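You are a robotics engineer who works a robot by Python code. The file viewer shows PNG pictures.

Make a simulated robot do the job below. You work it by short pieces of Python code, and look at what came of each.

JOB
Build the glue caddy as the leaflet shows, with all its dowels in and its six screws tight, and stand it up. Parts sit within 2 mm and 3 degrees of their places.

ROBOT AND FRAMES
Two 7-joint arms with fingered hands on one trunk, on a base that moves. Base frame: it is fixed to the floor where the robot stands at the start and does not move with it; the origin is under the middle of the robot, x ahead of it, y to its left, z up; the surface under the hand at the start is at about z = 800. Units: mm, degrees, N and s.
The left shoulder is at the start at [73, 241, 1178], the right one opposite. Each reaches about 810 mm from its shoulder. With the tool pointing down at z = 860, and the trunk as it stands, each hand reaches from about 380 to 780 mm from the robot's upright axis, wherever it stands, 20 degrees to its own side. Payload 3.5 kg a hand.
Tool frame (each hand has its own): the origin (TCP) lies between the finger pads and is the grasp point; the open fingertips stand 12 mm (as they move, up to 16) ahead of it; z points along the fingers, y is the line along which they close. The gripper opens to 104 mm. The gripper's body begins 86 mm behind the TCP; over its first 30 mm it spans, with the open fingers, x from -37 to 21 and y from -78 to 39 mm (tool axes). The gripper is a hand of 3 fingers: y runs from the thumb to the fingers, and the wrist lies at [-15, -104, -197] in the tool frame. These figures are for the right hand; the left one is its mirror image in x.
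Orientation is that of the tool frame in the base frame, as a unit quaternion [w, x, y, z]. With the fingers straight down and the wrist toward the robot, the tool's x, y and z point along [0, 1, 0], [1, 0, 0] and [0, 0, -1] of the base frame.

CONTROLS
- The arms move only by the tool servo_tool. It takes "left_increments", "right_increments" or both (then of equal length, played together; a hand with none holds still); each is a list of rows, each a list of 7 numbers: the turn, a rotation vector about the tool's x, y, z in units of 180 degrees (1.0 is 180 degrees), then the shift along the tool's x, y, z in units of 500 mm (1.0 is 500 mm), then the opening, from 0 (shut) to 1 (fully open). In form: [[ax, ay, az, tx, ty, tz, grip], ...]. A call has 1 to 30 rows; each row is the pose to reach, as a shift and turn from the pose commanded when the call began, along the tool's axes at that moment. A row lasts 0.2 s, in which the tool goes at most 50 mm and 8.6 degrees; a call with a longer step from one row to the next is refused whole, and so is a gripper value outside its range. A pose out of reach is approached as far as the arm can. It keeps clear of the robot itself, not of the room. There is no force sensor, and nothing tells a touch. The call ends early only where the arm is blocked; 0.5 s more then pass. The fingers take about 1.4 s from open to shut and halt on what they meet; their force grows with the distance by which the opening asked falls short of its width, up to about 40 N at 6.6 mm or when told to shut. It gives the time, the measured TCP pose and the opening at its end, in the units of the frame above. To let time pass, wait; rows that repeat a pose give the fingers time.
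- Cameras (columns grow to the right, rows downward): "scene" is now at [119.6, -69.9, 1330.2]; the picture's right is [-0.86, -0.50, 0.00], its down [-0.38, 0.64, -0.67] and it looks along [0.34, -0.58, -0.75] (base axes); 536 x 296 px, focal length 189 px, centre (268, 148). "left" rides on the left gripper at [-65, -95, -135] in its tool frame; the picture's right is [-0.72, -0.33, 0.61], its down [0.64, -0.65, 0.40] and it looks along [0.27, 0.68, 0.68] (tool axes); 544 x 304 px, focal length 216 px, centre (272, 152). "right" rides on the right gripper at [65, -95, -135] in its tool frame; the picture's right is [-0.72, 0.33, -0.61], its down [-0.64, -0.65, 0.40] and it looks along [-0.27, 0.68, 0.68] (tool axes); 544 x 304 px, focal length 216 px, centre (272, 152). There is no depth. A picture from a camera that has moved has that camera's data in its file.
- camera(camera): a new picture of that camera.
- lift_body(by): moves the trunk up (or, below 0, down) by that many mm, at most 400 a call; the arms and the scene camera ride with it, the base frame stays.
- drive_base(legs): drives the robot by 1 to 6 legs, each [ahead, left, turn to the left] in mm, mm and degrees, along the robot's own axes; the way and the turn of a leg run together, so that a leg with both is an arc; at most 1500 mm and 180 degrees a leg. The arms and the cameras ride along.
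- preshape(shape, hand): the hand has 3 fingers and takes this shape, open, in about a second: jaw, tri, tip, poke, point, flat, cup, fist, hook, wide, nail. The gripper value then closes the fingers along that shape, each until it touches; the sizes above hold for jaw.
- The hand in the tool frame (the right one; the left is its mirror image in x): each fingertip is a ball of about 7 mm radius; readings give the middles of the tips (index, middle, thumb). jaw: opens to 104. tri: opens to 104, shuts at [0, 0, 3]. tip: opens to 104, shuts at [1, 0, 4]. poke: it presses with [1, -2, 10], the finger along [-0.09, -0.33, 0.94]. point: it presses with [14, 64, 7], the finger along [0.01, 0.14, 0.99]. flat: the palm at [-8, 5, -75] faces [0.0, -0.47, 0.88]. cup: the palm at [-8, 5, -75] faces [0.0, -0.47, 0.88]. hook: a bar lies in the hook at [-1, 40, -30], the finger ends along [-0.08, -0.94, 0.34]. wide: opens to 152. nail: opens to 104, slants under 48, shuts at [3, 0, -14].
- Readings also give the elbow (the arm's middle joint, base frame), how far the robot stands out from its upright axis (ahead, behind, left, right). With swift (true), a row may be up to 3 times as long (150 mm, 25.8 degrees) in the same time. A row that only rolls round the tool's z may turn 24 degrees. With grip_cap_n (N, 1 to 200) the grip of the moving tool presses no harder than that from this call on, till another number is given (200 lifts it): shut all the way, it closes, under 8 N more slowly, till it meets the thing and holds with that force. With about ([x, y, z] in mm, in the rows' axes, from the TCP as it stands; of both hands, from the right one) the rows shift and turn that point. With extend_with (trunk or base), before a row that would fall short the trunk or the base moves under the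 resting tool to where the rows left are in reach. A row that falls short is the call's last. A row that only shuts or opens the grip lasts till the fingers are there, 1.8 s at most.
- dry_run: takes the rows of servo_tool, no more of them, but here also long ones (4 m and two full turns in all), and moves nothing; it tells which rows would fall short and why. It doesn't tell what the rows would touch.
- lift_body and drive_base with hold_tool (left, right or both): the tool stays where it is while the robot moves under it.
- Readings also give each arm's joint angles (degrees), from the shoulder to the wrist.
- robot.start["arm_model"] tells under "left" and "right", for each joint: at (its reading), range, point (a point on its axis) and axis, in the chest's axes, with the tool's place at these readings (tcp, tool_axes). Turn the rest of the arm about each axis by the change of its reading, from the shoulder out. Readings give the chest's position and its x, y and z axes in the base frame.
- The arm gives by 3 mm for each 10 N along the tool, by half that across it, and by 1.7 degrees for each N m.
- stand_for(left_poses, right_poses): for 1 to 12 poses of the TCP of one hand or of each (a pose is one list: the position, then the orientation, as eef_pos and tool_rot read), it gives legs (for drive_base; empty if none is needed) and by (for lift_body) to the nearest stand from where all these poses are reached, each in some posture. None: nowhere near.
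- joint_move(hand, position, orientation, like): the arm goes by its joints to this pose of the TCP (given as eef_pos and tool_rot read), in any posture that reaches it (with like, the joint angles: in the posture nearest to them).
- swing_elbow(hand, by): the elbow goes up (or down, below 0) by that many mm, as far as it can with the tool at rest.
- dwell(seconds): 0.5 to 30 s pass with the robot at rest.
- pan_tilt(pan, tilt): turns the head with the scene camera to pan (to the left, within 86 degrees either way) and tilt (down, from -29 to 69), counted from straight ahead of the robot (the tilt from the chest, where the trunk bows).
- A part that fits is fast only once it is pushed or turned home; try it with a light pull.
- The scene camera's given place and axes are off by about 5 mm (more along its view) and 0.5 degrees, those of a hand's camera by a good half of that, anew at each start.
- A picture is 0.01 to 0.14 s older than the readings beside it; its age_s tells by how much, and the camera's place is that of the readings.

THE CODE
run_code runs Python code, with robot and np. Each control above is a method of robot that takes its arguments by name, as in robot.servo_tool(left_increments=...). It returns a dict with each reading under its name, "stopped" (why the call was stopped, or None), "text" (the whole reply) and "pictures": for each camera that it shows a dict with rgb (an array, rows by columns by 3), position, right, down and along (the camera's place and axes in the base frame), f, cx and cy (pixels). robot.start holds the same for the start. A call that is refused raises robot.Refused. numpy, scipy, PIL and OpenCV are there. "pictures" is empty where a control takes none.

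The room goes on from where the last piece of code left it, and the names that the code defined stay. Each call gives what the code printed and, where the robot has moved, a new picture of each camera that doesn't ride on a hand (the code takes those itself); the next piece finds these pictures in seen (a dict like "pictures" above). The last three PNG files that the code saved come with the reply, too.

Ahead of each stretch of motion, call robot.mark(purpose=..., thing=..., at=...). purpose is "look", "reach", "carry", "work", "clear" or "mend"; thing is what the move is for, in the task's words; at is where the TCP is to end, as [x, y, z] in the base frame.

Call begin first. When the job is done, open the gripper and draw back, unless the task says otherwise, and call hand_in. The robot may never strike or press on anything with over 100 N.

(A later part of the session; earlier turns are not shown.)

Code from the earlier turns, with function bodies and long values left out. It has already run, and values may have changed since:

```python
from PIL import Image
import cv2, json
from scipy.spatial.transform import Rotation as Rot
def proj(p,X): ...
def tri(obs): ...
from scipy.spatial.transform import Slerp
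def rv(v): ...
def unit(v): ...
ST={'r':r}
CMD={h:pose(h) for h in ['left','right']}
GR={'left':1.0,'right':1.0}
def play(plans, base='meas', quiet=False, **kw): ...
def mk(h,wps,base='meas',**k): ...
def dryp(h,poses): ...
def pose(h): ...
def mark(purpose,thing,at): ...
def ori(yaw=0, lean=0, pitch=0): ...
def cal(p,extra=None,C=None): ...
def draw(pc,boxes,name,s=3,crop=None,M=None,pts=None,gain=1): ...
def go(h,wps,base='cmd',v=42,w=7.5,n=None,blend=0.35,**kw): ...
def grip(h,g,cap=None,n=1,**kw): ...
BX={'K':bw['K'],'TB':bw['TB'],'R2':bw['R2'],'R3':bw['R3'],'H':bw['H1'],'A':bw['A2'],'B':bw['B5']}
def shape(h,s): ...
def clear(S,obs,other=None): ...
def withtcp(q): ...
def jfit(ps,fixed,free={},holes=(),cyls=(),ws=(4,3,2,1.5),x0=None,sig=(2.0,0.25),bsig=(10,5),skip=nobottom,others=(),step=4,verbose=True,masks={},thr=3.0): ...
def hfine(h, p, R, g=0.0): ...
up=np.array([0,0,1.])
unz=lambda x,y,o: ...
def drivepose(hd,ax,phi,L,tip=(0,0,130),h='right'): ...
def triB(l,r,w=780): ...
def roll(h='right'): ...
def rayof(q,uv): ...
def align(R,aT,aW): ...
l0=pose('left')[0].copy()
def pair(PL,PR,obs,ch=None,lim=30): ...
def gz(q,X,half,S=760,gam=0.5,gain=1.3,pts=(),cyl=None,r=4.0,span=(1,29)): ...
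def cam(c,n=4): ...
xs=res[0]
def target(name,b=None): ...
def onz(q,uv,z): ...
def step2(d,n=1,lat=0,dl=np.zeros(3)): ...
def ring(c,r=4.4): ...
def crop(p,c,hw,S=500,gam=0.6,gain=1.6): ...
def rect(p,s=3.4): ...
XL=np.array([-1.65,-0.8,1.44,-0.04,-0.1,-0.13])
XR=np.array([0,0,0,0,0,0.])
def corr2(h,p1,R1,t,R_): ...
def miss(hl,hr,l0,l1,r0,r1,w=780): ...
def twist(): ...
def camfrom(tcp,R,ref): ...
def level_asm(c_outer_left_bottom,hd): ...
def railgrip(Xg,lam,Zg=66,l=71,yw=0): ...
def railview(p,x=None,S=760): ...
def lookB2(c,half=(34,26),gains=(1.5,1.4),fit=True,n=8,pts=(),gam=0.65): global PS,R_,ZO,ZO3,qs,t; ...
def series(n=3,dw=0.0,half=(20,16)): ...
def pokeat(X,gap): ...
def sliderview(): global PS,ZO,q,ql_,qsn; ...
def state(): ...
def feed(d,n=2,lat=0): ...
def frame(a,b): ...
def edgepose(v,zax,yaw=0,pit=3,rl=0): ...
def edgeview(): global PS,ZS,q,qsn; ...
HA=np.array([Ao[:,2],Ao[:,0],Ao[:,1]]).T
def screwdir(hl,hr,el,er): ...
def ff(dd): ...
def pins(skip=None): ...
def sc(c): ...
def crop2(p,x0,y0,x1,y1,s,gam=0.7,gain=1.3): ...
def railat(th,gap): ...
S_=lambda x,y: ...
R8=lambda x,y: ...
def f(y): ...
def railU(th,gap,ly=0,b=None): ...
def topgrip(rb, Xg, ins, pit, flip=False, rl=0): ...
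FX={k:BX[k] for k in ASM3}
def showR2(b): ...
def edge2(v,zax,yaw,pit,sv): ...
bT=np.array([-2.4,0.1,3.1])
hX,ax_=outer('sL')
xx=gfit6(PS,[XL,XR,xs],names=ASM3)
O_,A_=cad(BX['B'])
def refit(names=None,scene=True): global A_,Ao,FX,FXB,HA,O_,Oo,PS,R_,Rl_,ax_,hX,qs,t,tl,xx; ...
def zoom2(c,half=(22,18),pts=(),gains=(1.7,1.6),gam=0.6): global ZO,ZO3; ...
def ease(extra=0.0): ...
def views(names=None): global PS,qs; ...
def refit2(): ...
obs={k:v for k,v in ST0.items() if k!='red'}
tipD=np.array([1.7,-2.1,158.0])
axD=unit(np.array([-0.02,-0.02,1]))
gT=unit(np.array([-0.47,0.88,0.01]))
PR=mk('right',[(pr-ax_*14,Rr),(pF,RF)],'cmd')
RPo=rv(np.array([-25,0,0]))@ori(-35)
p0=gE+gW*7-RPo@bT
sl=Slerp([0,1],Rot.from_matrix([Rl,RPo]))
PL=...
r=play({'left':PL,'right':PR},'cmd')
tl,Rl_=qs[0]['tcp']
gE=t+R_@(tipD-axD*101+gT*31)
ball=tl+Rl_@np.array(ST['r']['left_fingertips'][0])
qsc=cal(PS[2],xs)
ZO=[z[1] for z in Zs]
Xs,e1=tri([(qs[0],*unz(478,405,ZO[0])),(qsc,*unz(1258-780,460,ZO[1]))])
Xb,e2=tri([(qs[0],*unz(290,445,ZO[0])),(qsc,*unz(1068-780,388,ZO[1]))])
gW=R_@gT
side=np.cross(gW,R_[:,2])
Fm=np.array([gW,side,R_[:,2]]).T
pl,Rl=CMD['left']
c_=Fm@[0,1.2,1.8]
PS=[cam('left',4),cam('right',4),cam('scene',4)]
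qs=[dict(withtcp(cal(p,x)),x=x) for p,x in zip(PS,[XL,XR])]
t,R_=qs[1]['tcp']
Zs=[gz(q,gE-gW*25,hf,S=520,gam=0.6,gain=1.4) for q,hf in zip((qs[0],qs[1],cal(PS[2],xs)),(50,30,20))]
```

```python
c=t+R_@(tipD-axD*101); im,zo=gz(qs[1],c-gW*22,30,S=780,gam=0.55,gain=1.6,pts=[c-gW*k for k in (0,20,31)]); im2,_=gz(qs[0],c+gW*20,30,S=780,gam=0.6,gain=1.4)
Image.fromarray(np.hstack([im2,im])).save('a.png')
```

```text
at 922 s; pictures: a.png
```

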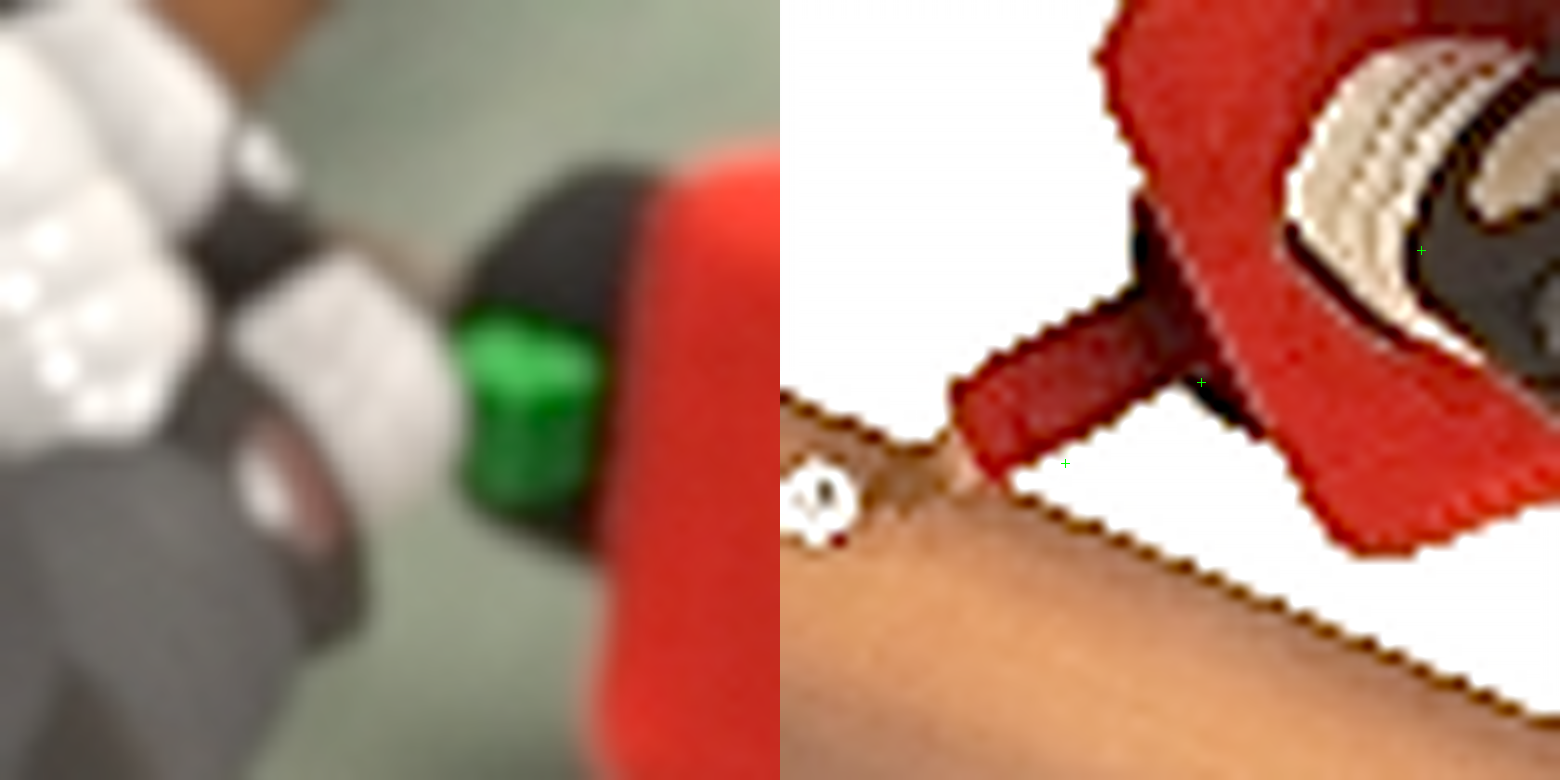

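```python
pl,Rl=CMD['left']; pg,Rg=topgrip(BX['R2'],62,38,25); pV=pg+A_@[4,70,4]; sl=Slerp([0,1],Rot.from_matrix([Rl,Rg]))
PL=mk('left',[(pl+gW*35,Rl),(np.array([480,-205,950.]),sl(0.4).as_matrix()),(np.array([610,-222,955.]),sl(0.92).as_matrix()),(pV+A_@[14,0,0],Rg)],'cmd')
pr,Rr=CMD['right']; pD,RDv=drivepose(hX,ax_,38,9,tip=tipD); RDv=align(RDv,axD,ax_); pD=hX-ax_*9-RDv@tipD
PR=mk('right',[(pD-ax_*6,RDv),(pD,RDv)],'cmd',n=8); dryp('right',PR); PR=[(pr,Rr,0)]*3+PR
pair(PL,PR,obs); print([round(min(clear(hfine('left',*x),obs).values())) for x in PL]); print(min(clear(hfine('left',pV+A_@[14,0,0],Rg,1.0),obs).values()))
mark('mend','left rail',pg)
r=play({'left':PL,'right':PR},'cmd'); print([l for l in r['text'].split('\n') if 'reach' in l or 'short' in l])
shape('left','jaw')
refit(); qs_,bx=jfit(PS,FX,{'R2':railU(0,11.5,b=BX['B'])},ws=(4,3,2,1.5),x0=xx,sig=(1.0,0.1)); showR2(bx['R2']); BX['R2']=bx['R2']
zoom2(hX-ax_*12,(50,22),[hX,t+R_@tipD])
```

```text
every row is in reach
right fingertips at the last pose, as now bent (base frame): [[236.0, -396.0, 844.0], [236.0, -392.0, 863.0], [217.0, -440.0, 861.0]]
apart [49, 73, 98, 123, 145, 167, 188, 210, 232, 234, 205, 193] ikerr 0.0 jm 44 32 {('L', 'B'): (16, 11), ('L', 'R2'): (18, 11)}
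[61, 59, 64, 69, 61, 49, 39, 33, 30, 24, 17, 16]
15.747896978362647
left p [ 623.76 -279.4   910.6 ] z [ 0.42  0.01 -0.91] y [ 0.02 -1.   -0.01] open 0.0 cmd-meas [ 1.06 -0.07  0.98] 0.34 q [75.6, 20.3, -59.2, 57.1, 83.6, -59.1, -73.1]
right p [ 365.06 -296.43  863.5 ] z [ 1.    0.01 -0.03] y [-0.03  0.79 -0.62] open 24.9 cmd-meas [-2.56 -0.62 -0.37] 0.29 q [48.4, 9.9, -97.6, 111.0, -26.1, -74.3, -42.5]
t 925.0 stopped None
[]
jaw 94.0 [[-5.1, 49.8, 5.7], [10.8, 52.1, 4.3], [0.3, -55.2, 3.0]]
assembly moved [ 1.6  -0.73 -0.67  0.21  0.13  0.26]
left [-0.72 -0.23  1.29 -0.04 -0.   -0.06] [(242, 0.11), 0, 0]
right [ 0.04 -0.11 -0.34 -0.01 -0.    0.01] [(41, 0.09), 0, 0]
scene [ 1.35 -0.48 -0.7   0.03  0.   -0.04] [(69, 0.17), 0, 0]
R2 sd [0.92 1.31 1.09 0.91 0.37 0.37]
turn 0.1 lean l,Z [ 0.3 -0. ]
dowel hole [69.8 19.2 11.7] top [ 71.   19.  261.7]
screw hole [69.7 57.2 11.8] top [ 71.   57.  261.8]
at 927 s; pictures: scene, a.png
```

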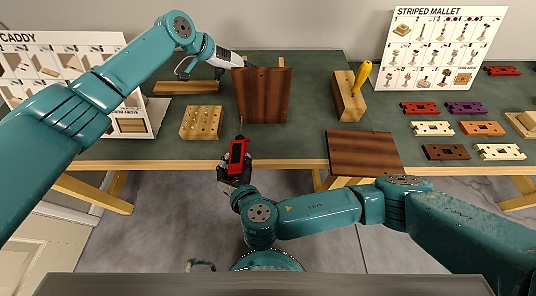

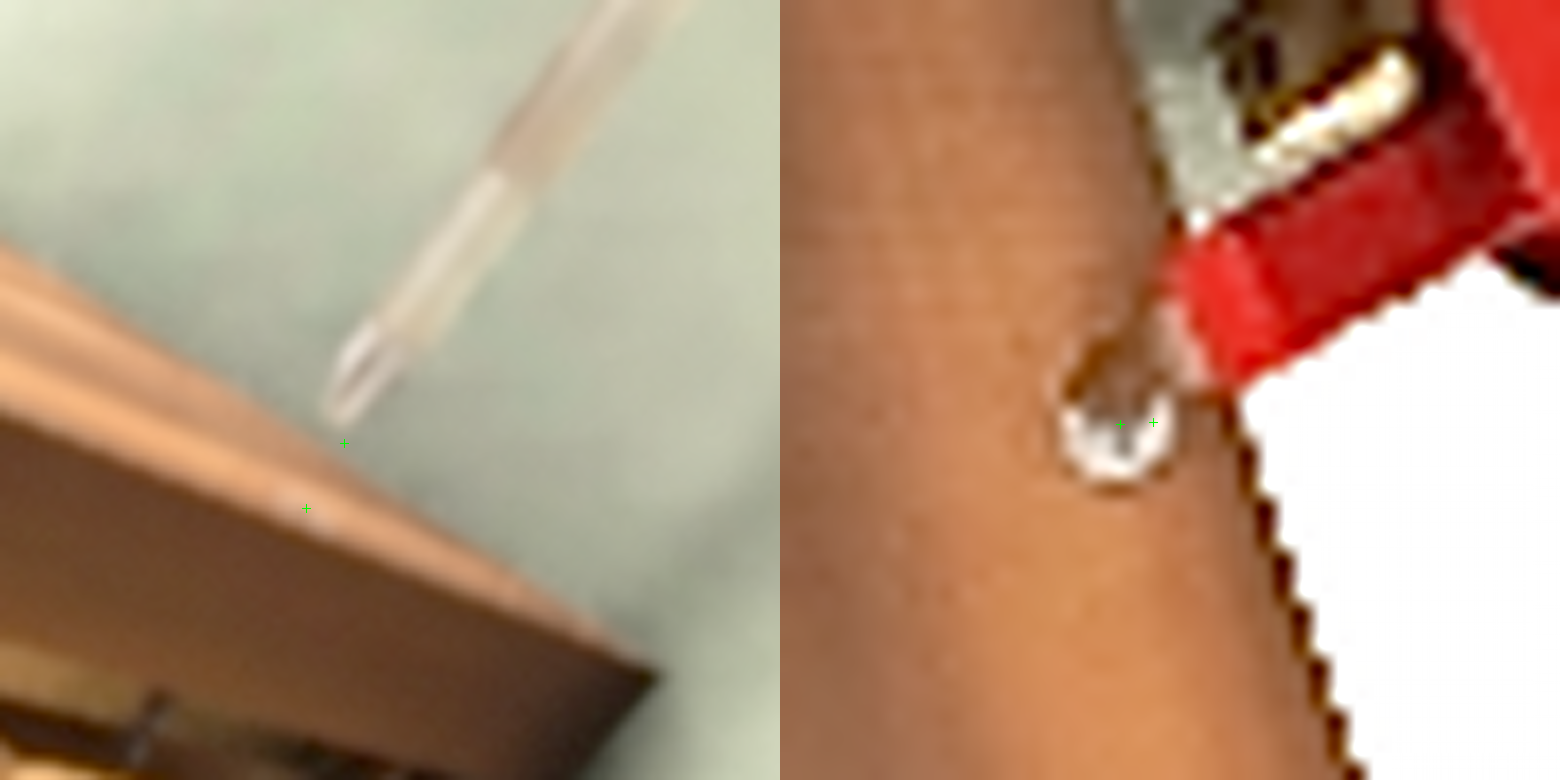

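```python
Xt=triB((330,420),(1078,402))
pg,Rg=topgrip(BX['R2'],62,38,25); offL=CMD['left'][0]-tl; print(offL.round(1))
go('left',[(pg+offL+A_@[0,38,4],Rg,0.42),(pg+offL,Rg,0.36)],n=5)
grip('left',0.0,cap=40)
pl,Rl=CMD['left']; play({'left':[(pl-up*d,Rl,0) for d in (3,6,8)]},'cmd')
def railfit(g0=11.5,show=True):
    refit(); qs_,bx=jfit(PS,FX,{'R2':railU(0,g0,b=BX['B'])},ws=(4,3,2,1.5),x0=xx,sig=(1.0,0.1),verbose=False); showR2(bx['R2']); BX['R2']=bx['R2']
    print('heading',np.degrees(np.arctan2(A_[1,2],A_[0,2])).round(2),'left tcp',(A_.T@(tl-O_)).round(1),'left defl',(A_.T@(CMD['left'][0]-pose('left')[0])).round(1),ST['r']['left_fingertips'])
    if show: Image.fromarray(np.hstack([gz(qs[0],O_+A_@[76,40,0],56,S=780,gam=0.6,gain=1.5)[0],cv2.resize(draw(qs_[0],bx,None,2,gain=1.3)[:,300:908],(780,780))])).save('b.png')
railfit(); zoom2(hX-ax_*12,(40,22),[hX,t+R_@tipD])
```

```text
rel hole [-7.32 -5.21 -1.95] tool [  7.3  -4.2 157.3] [array([0.3, 0.1]), array([-0.1,  0.1])]
[ 0.2  1.  -0.7]
left p [ 621.86 -294.99  841.  ] z [ 0.42  0.01 -0.91] y [ 0.02 -1.   -0.  ] open 37.3 cmd-meas [ 0.67 -1.61 -0.68] 0.23 q [70.8, 15.5, -61.0, 48.4, 84.8, -51.9, -80.6]
t 930.9 stopped None
left p [ 622.05 -294.92  841.  ] z [ 0.42  0.01 -0.91] y [ 0.02 -1.   -0.  ] open 12.8 cmd-meas [ 0.49 -1.69 -0.68] 0.23 q [70.8, 15.4, -61.0, 48.2, 84.8, -52.0, -80.6]
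t 933.5 stopped None
tips [[-6.6, 14.7, 2.3], [10.1, 16.3, 4.2], [0.2, -11.8, 1.9]]
left p [ 623.09 -295.37  840.5 ] z [ 0.42  0.01 -0.91] y [ 0.02 -1.   -0.  ] open 12.3 cmd-meas [-0.55 -1.24 -8.18] 0.25 q [70.7, 15.1, -60.8, 47.7, 84.9, -51.6, -81.2]
t 934.3 stopped None
assembly moved [-1.19  0.67  0.38  0.05 -0.42  0.47]
turn -0.1 lean l,Z [-0.1  0. ]
dowel hole [68.9 18.8 11.9] top [ 68.6  18.9 261.9]
screw hole [69.  56.8 11.9] top [ 68.6  56.9 261.9]
heading 1.32 left tcp [70.2 38.4 76.3] left defl [-1.2 -8.2 -0.6] [[-6.6, 14.7, 2.3], [11.3, 14.8, 3.8], [0.2, -11.8, 1.9]]
at 934 s; pictures: scene, b.png, a.png
```

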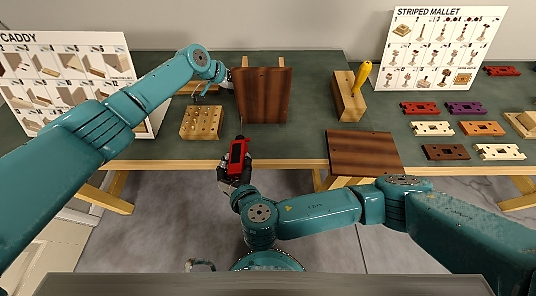

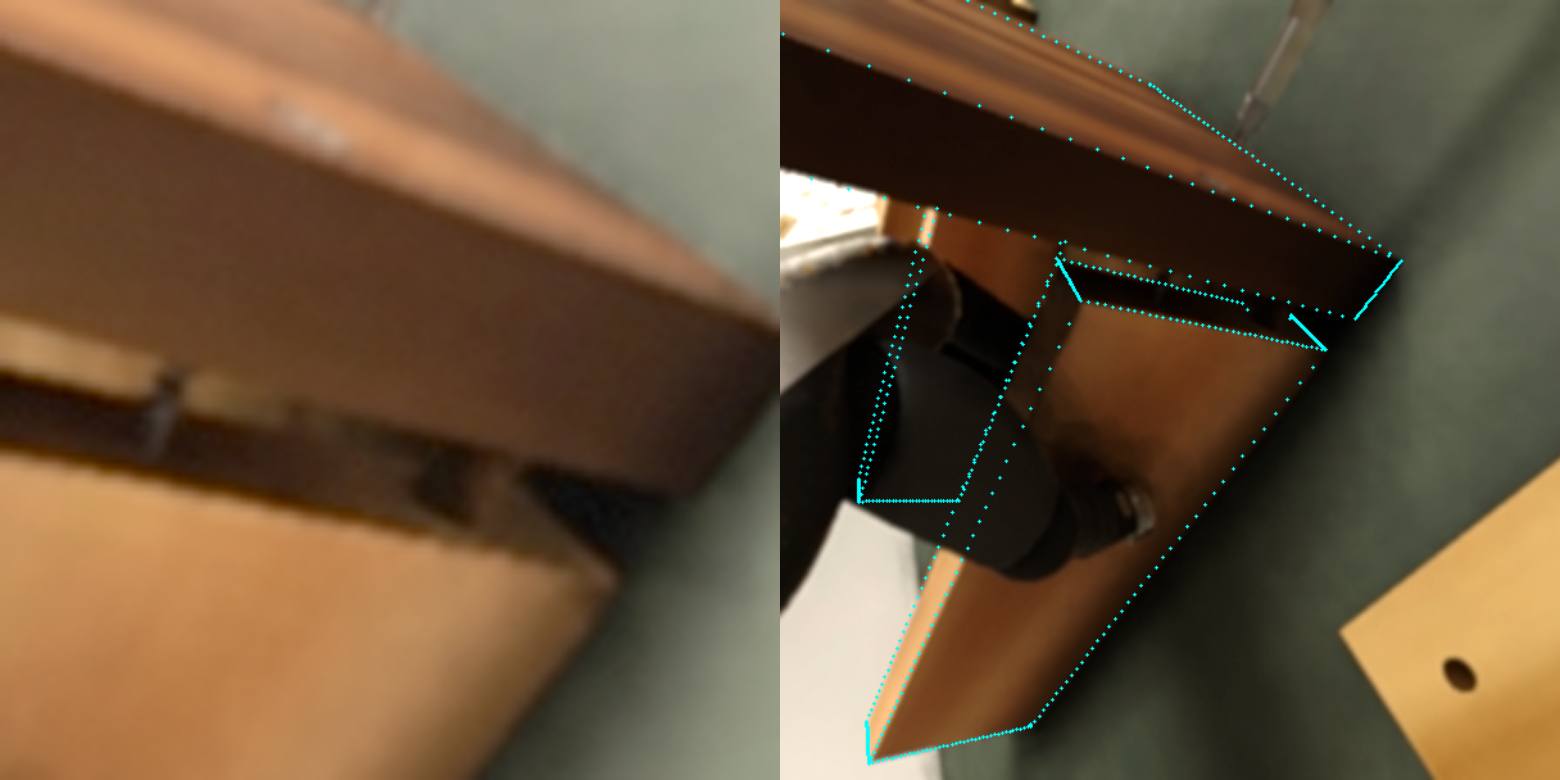

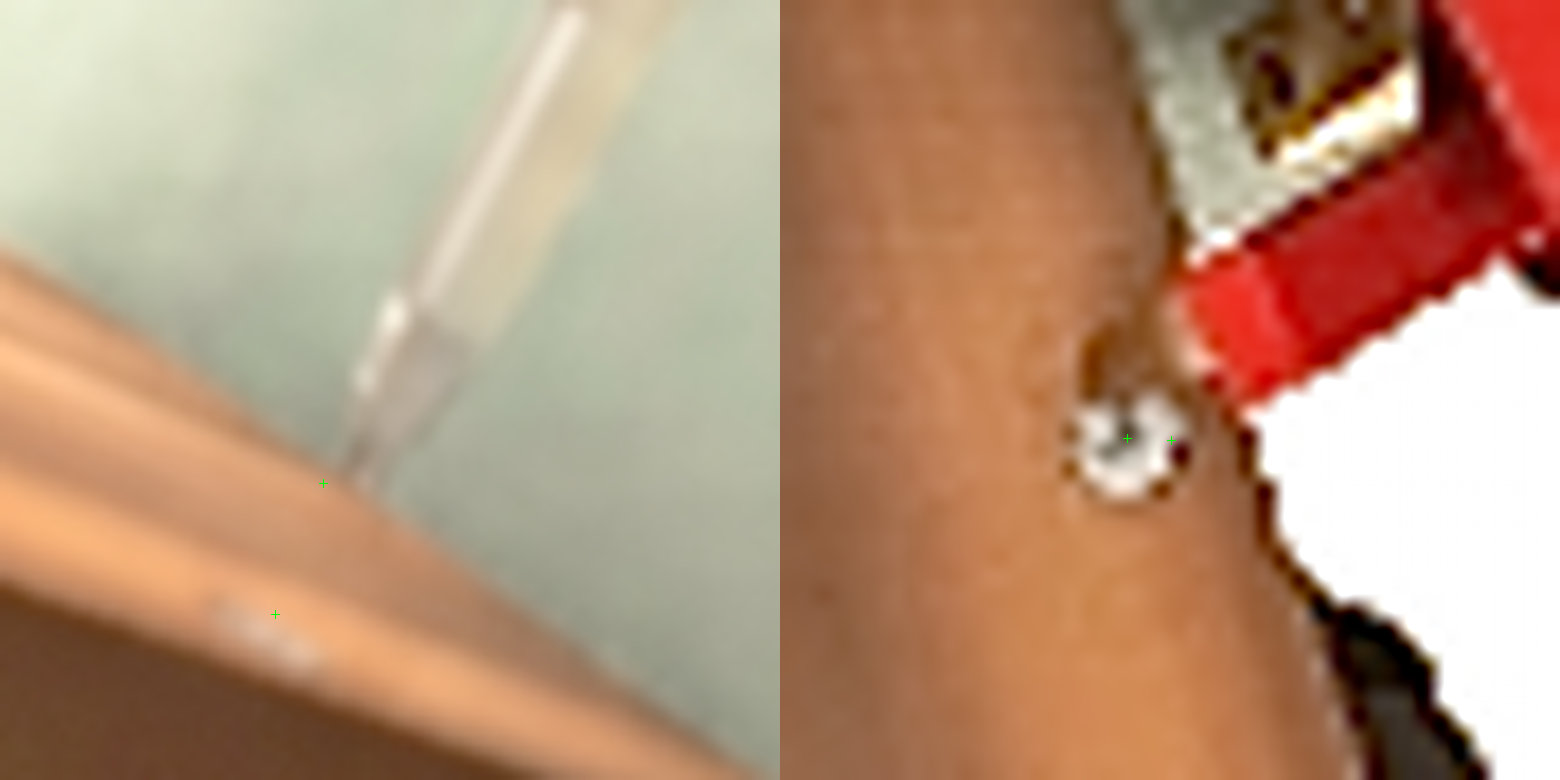

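```python
Xh=triB((270,640),(1124,442)); Xt=triB((354,497),(1092,392)); print('tip-head',(HA.T@(Xt-Xh)).round(1))
n1=unit(np.cross(rayof(qs[0],unz(425,335,ZO[0])),rayof(qs[0],unz(610,20,ZO[0])))); print('left plane normal',(HA.T@n1).round(3)); print(ST['r']['right_fingertips'])
```

```text
rel hole [ 1.3   0.3  -0.03] tool [  2.9  -1.2 166.2] [array([-0.4, -0.1]), array([ 0.1, -0.2])]
rel hole [-6.39 -3.59 -3.56] tool [  8.3  -2.1 158.7] [array([-0.1, -0. ]), array([ 0. , -0.1])]
tip-head [-7.7 -3.9 -3.5]
left plane normal [ 0.04  0.6  -0.8 ]
[[5.2, 23.4, 4.0], [-10.5, 17.8, 1.8], [20.1, -25.1, 1.0]]
at 934 s; pictures: none, as the robot has not moved
```

```python
tipD=np.array([8.3,-2.1,158.7]); axD=np.array([0,0,1.]); aw=unit(ax_*[1,1,0]); R1=align(R_,axD,aw); p1=Xh-aw*1.8-R1@tipD
go('right',[corr2('right',p1,R1,t,R_)],n=3); refit(); zoom2(hX-ax_*12,(40,22),[hX,t+R_@tipD])
```

```text
right p [ 369.34 -294.2   862.3 ] z [1.   0.03 0.  ] y [-0.02  0.79 -0.62] open 24.7 cmd-meas [-1.36 -1.16 -0.1 ] 0.19 q [48.8, 10.2, -98.2, 109.7, -27.6, -72.1, -42.0]
t 935.2 stopped None
assembly moved [ 2.28 -1.05  0.81 -0.22  0.31 -0.3 ]
at 935 s; pictures: scene, a.png
```

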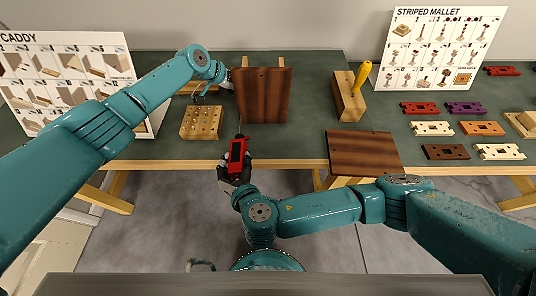

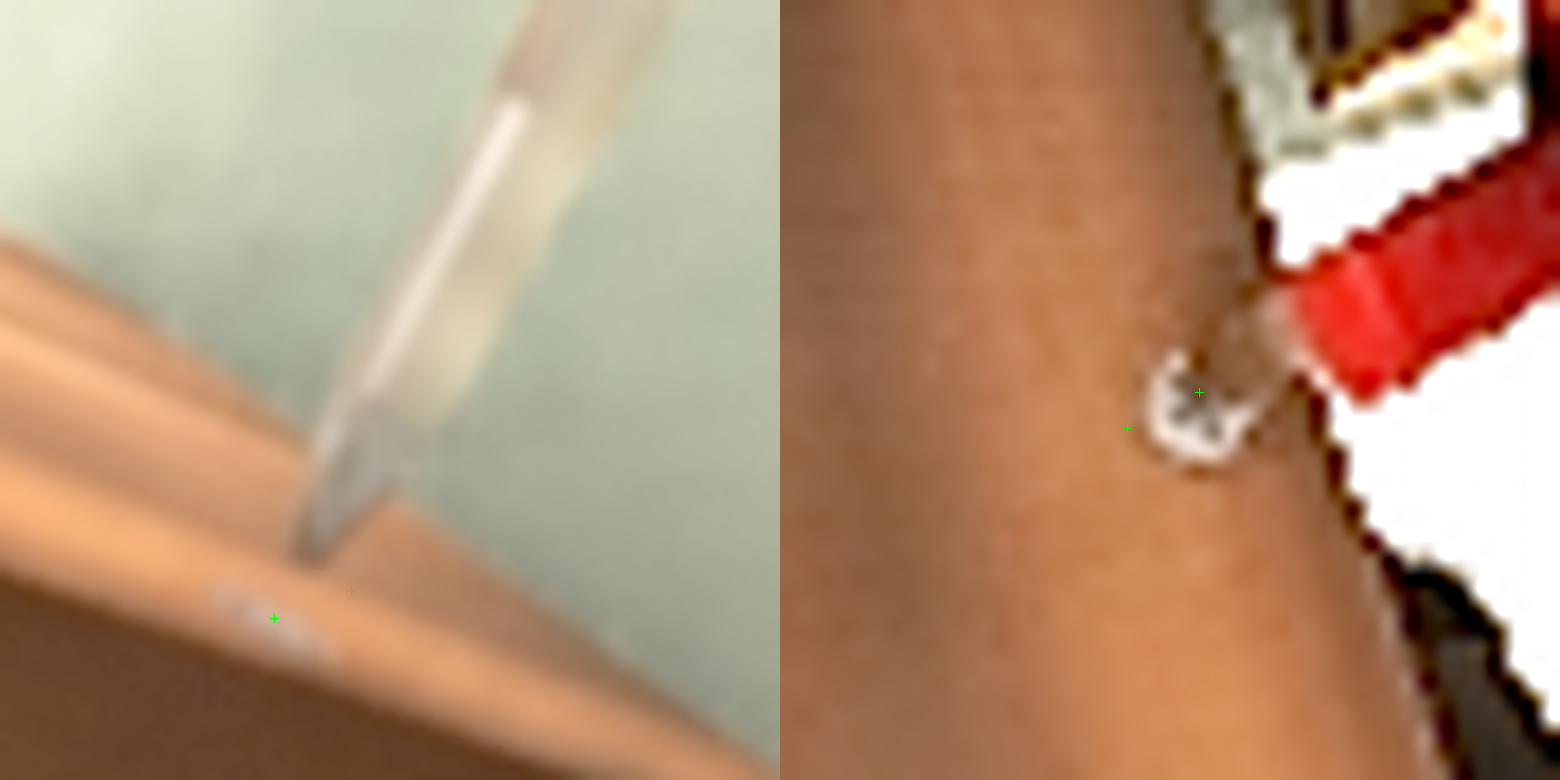

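```python
Xh=triB((272,625),(1199,405)); Xt=triB((306,562),(1208,384)); print('tip-head',(HA.T@(Xt-Xh)).round(1)); print(ST['r']['right_fingertips'],[np.round(q['x'],2) for q in qs])
```

```text
rel hole [-0.63  4.18  1.38] tool [  6.9  -3.3 161.5] [array([2.6, 0.6]), array([-0.4,  1.1])]
rel hole [-4.1   3.68  0.6 ] tool [  7.8  -3.2 158. ] [array([3.2, 0.7]), array([-0.5,  1.3])]
tip-head [-3.5 -0.5 -0.8]
[[5.2, 23.4, 4.0], [-10.5, 17.8, 1.8], [20.1, -25.1, 1.0]] [array([-1.28, -1.15,  1.28, -0.01, -0.08, -0.11]), array([ 0.22, -0.4 ,  0.16,  0.02,  0.01, -0.  ])]
at 935 s; pictures: none, as the robot has not moved
```

```python
ax_=aw.copy(); HA=np.array([ax_,np.cross(up,ax_),up]).T
pr,Rr=CMD['right']; lat=HA@[0,0.4,0.6]
play({'right':[(pr+lat+ax_*d,Rr,0) for d in (2.5,4.5,6)]},'cmd'); m0=pose('right')[0].copy(); state()
def peek(n=4):
    global PS,qs
    PS=[cam('left',n),cam('right',n)]; qs=[dict(withtcp(cal(p,x)),x=x) for p,x in zip(PS,xx)]
    c=qs[0]['rgbf']; a=crop2(PS[0],335,35,445,145,7,gam=0.6,gain=1.5); b=gz(qs[1],hX-ax_*4,22,S=770,gam=0.6,gain=1.6)[0]
    Image.fromarray(np.hstack([a,b])).save('a.png')
print(proj(qs[0],hX),proj(qs[0],O_+A_@[80,0,12])); peek()
```

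```text
right p [ 374.79 -294.94  863.9 ] z [1.   0.03 0.  ] y [-0.02  0.79 -0.61] open 24.5 cmd-meas [-0.82  0.12 -1.1 ] 0.12 q [49.2, 10.4, -97.8, 109.4, -27.1, -71.3, -42.0]
t 936.2 stopped None
t 936.2 adv [0. 0. 0.] defl [-0.8  0.1 -1.1] twist [-0.02 -0.11  0.04] roll 32
[317.62  70.92] [363.12 138.54]
at 936 s; pictures: scene, a.png
```

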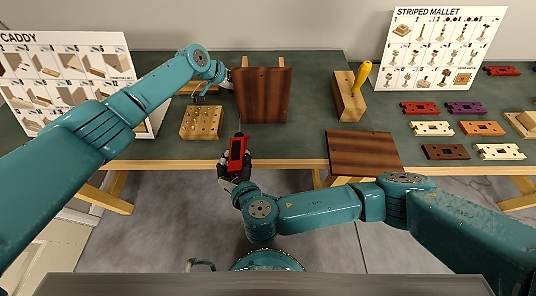

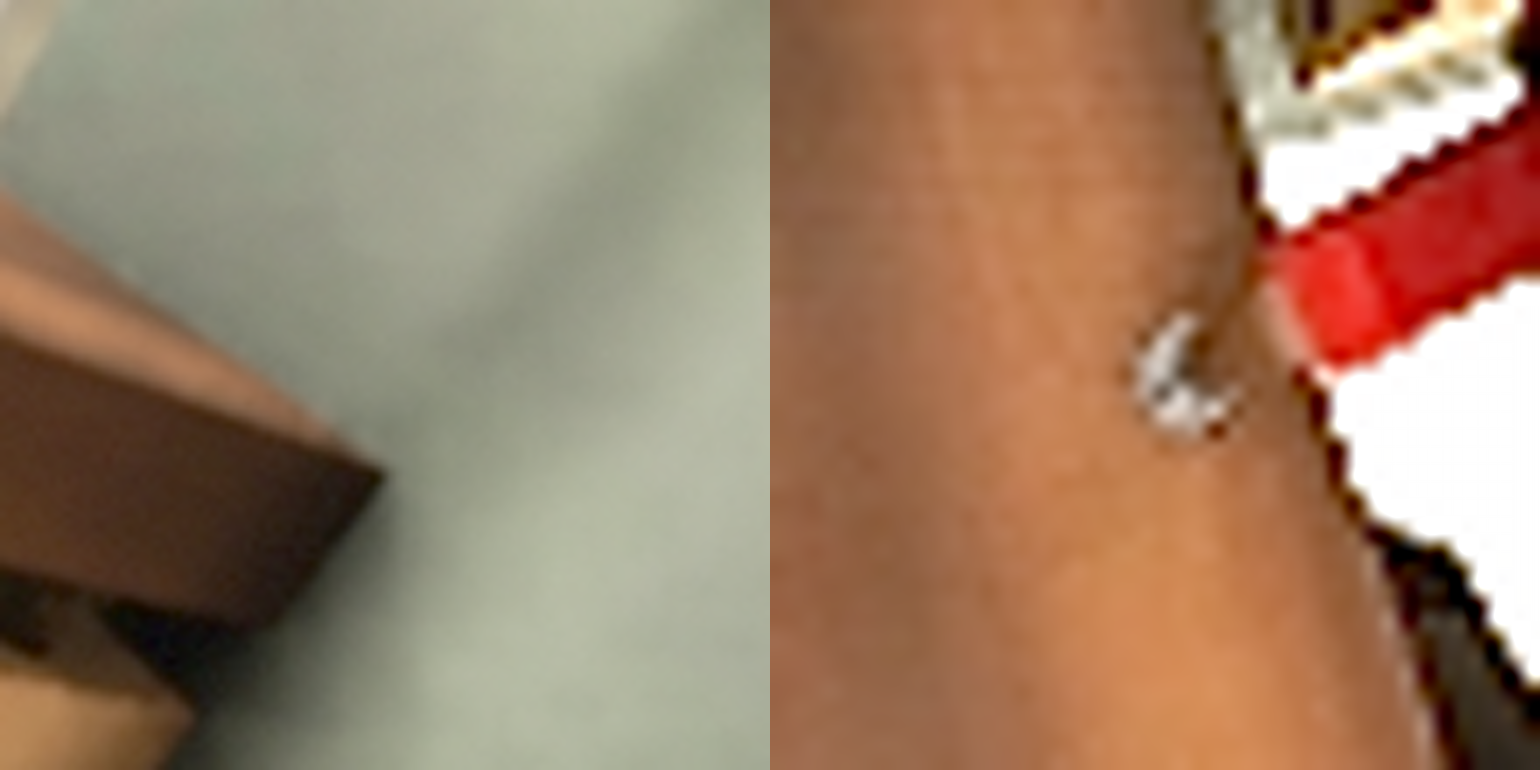

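```python
def peek(n=4):
    global PS,qs
    PS=[cam('left',n),cam('right',n)]; qs=[dict(withtcp(cal(p,x)),x=x) for p,x in zip(PS,xx)]
    a=crop2(PS[0],255,30,410,158,6,gam=0.6,gain=1.6); b=gz(qs[1],hX-ax_*4,22,S=768,gam=0.6,gain=1.6)[0]
    Image.fromarray(np.hstack([a,b])).save('a.png')
def both(dr,dl,n=2,hold=0):
    p0,R0=CMD['right']; p1,R1=CMD['left']; fr=[min(1,(k+1)/n) for k in range(n+hold)]
    play({'right':[(p0+(ax_*dr+ff(max(-99,dr)))*f,R0,0) for f in fr],'left':[(p1+ax_*dl*f,R1,0) for f in fr]},'cmd',quiet=True)
    d=state(); print('   left defl',(HA.T@(CMD['left'][0]-pose('left')[0])).round(1),'left moved',(HA.T@(pose('left')[0]-l0)).round(1)); return d
l0=pose('left')[0].copy(); mark('work','screw',pose('right')[0])
both(7.5,-4,2,1); both(-6,2,1); peek()
```

```text
t 937.0 adv [ 0.7 -0.7 -1.1] defl [ 6.  -1.   1.9] twist [-0.5   0.05 -0.11] roll 33
   left defl [-2.8 -1.  -6.3] left moved [-1.5  0.2  0.3]
t 937.6 adv [1.4 0.5 0.4] defl [-0.7 -0.8 -1.1] twist [ 0.07  0.2  -0.36] roll 33
   left defl [-1.2 -0.7 -6.4] left moved [-1.  -0.1  0.4]
at 938 s; pictures: scene, a.png
```

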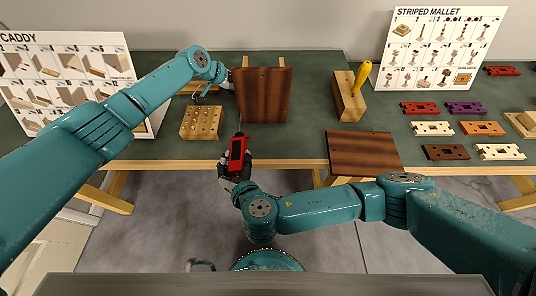

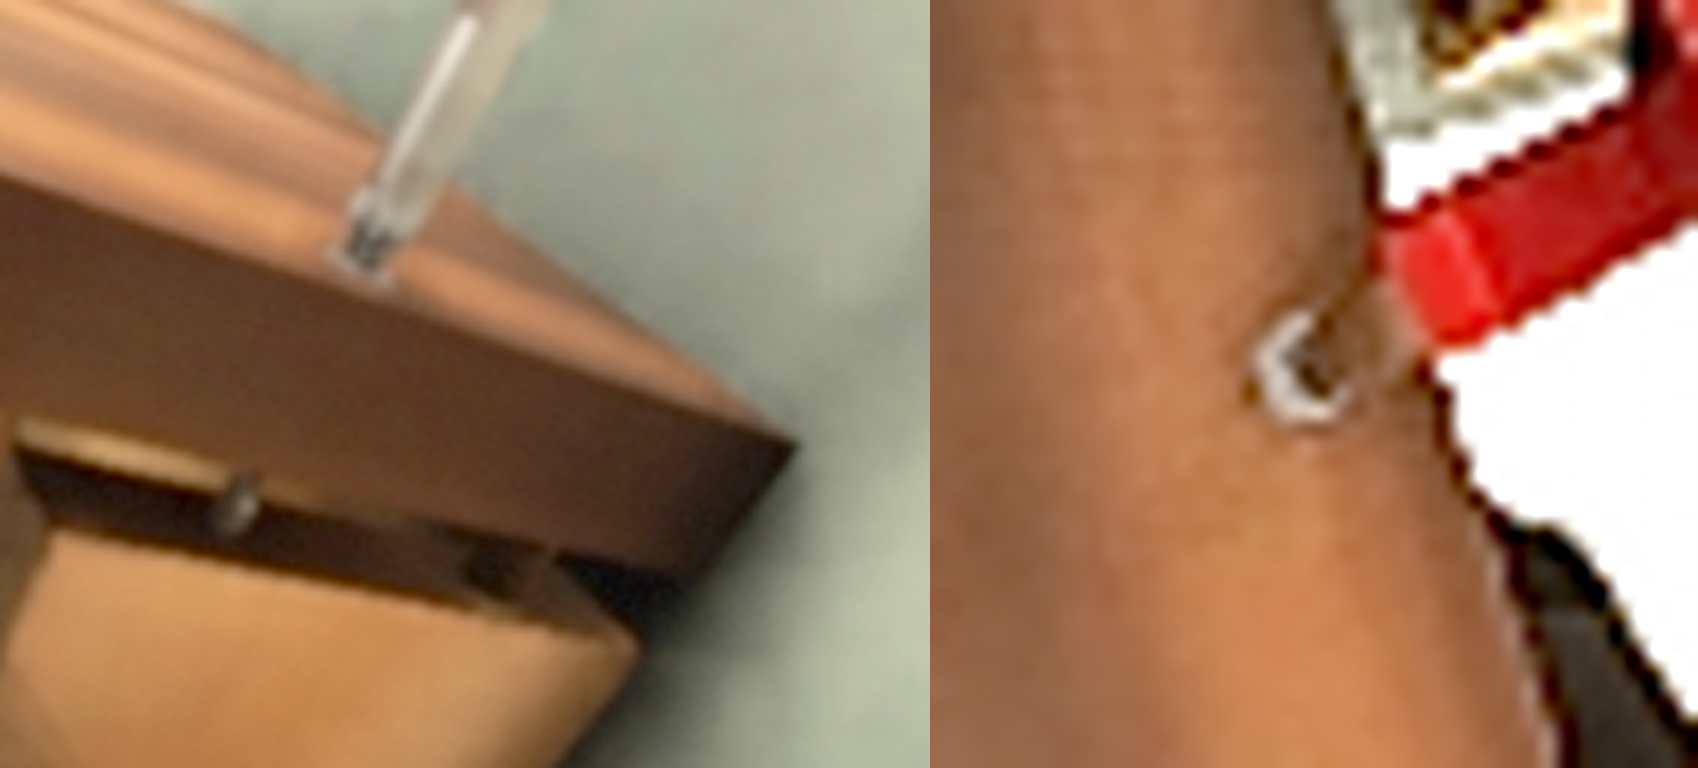

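```python
axk,HAk=ax_.copy(),HA.copy(); railfit(9.5); ax_,HA=axk,HAk
```

```text
assembly moved [ 0.29 -0.99 -2.24  0.31  0.18  0.13]
turn 0.8 lean l,Z [-0.1  0.3]
dowel hole [70.  12.6 11.5] top [ 69.6  14.  261.5]
screw hole [69.5 50.6 11.2] top [ 69.1  52.  261.2]
heading 1.16 left tcp [72.  43.  72.9] left defl [-0.7 -6.4 -1.1] [[-3.8, 15.2, 3.0], [12.1, 16.1, 3.3], [0.3, -10.9, 1.9]]
at 938 s; pictures: b.png
```

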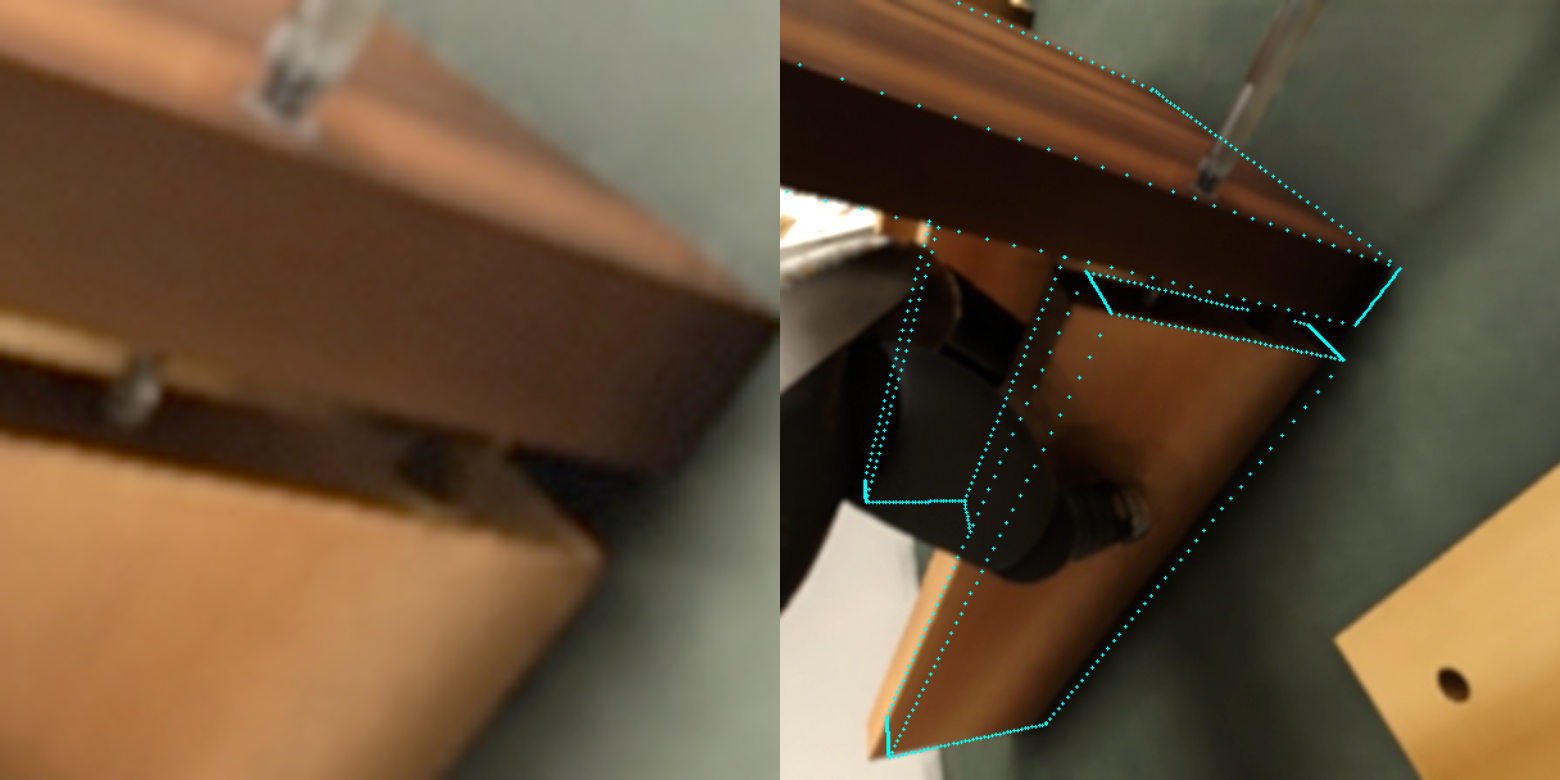

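```python
both(7,-5,2,3); both(-6.5,2,1); peek()
```

```text
t 938.7 adv [ 1.  -1.  -2.6] defl [ 6.7 -1.   3.6] twist [-0.25  0.36 -0.31] roll 31
   left defl [-5.3 -0.7 -6.9] left moved [-1.9 -0.1  0.9]
t 939.2 adv [ 0.6 -1.  -2.6] defl [0.6 0.6 2. ] twist [-0.05  0.31 -0.47] roll 31
   left defl [-3.6 -0.6 -6.8] left moved [-1.6 -0.2  0.8]
at 939 s; pictures: scene, a.png
```

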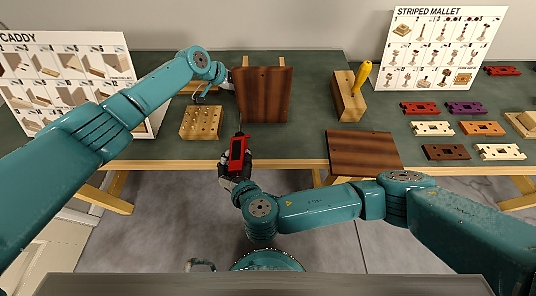

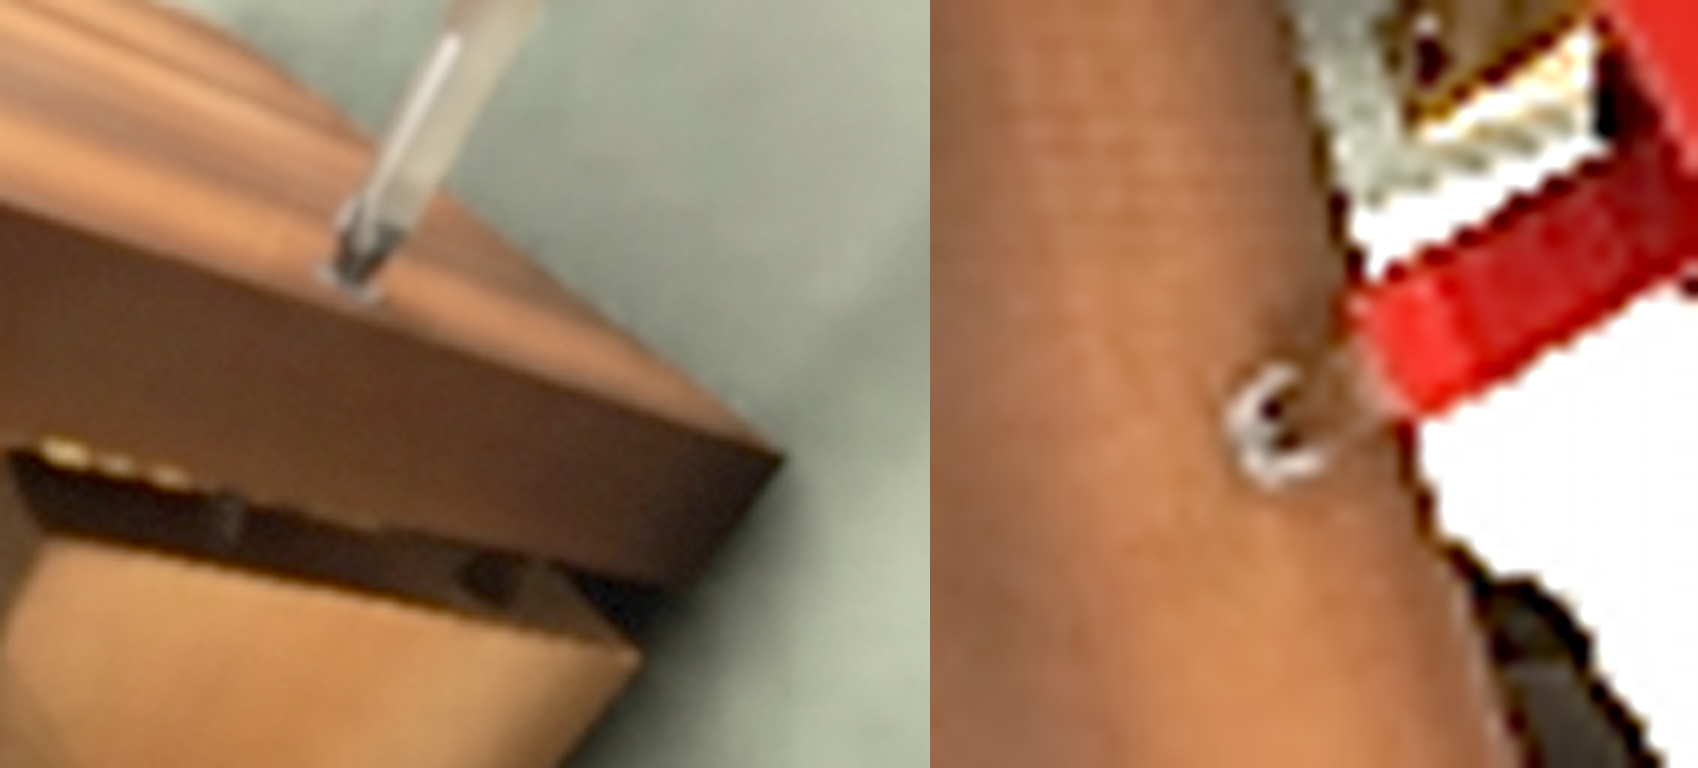

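```python
p0,R0=CMD['right']; play({'right':[(p0+HA@[4,-1,-0.5],R0,0)]},'cmd',quiet=True)
both(4.5,-2,1,0); both(0.5,-4,12,0); peek(2)
```

```text
t 940.2 adv [ 1.6 -1.3 -1.2] defl [ 8.1 -1.1  1.2] twist [-0.32  0.27 -0.2 ] roll 31
   left defl [-5.  -0.7 -6.8] left moved [-2.2 -0.1  0.8]
t 942.9 adv [ 3.7 -2.4 -2.5] defl [ 6.5 -0.2  2.7] twist [-0.3   0.51 -0.34] roll 29
   left defl [-7.3 -1.3 -7.1] left moved [-3.9  0.6  1.1]
at 943 s; pictures: scene, a.png
```

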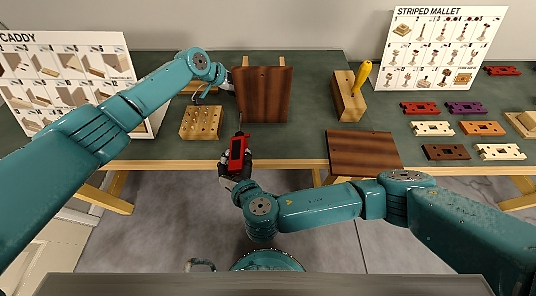

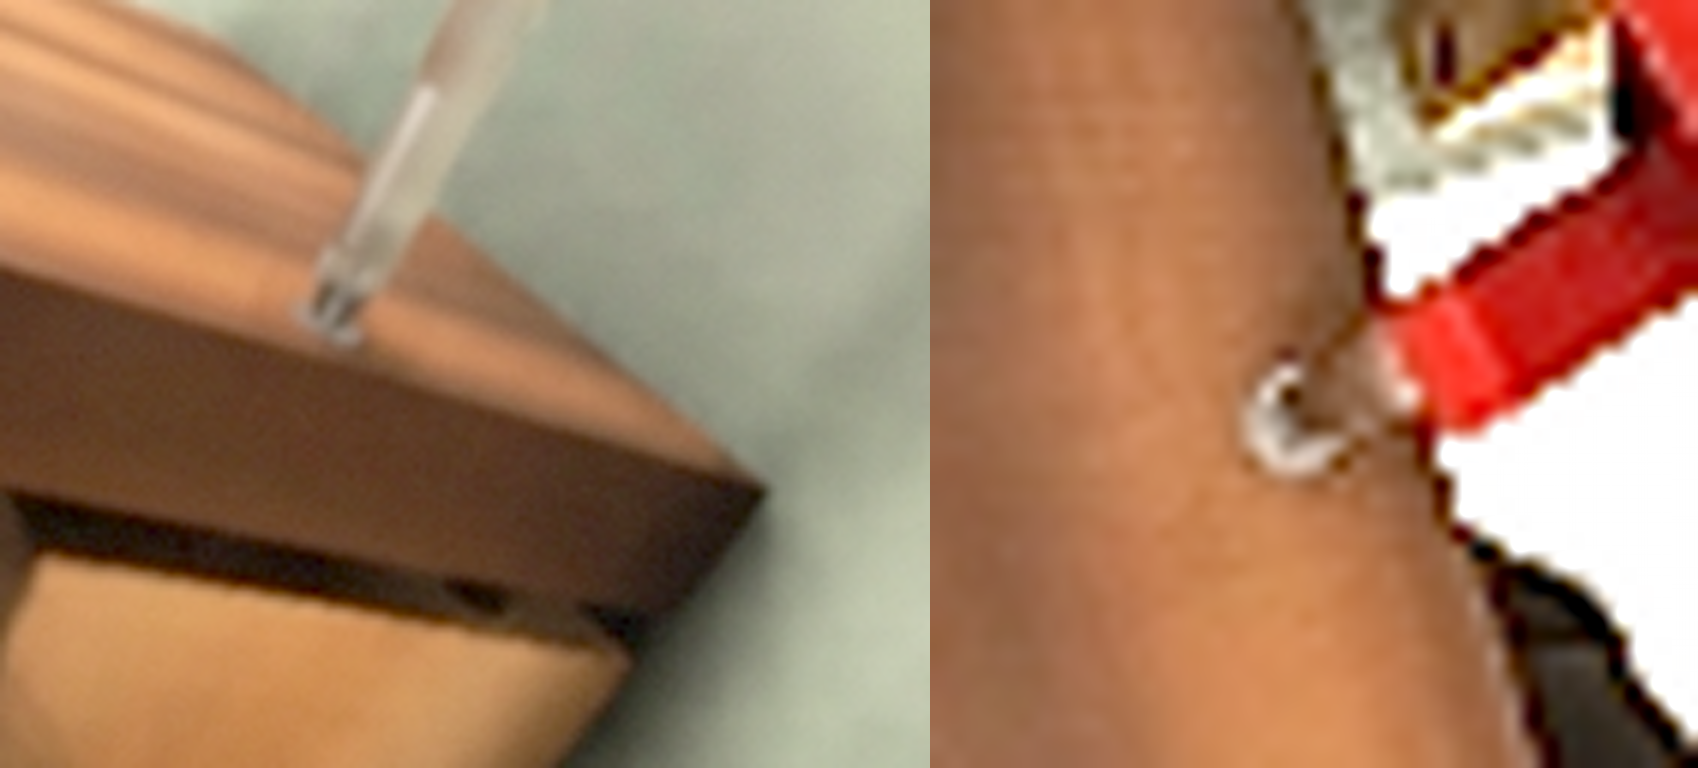

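```python
both(3,-2,2,0); both(2,-2,10,0); peek(2)
```

```text
t 946.4 adv [ 4.8 -1.5  0.1] defl [ 8.4 -1.8  0.8] twist [-0.32  0.35 -0.73] roll 0
   left defl [-6.9 -1.4 -5.9] left moved [-6.3  0.7 -0.1]
t 948.6 adv [ 6.7 -1.8 -1.7] defl [ 8.4 -2.1  3.1] twist [-1.29  0.45 -0.75] roll -16
   left defl [-6.5 -1.2 -5.7] left moved [-8.7  0.4 -0.3]
at 949 s; pictures: scene, a.png
```

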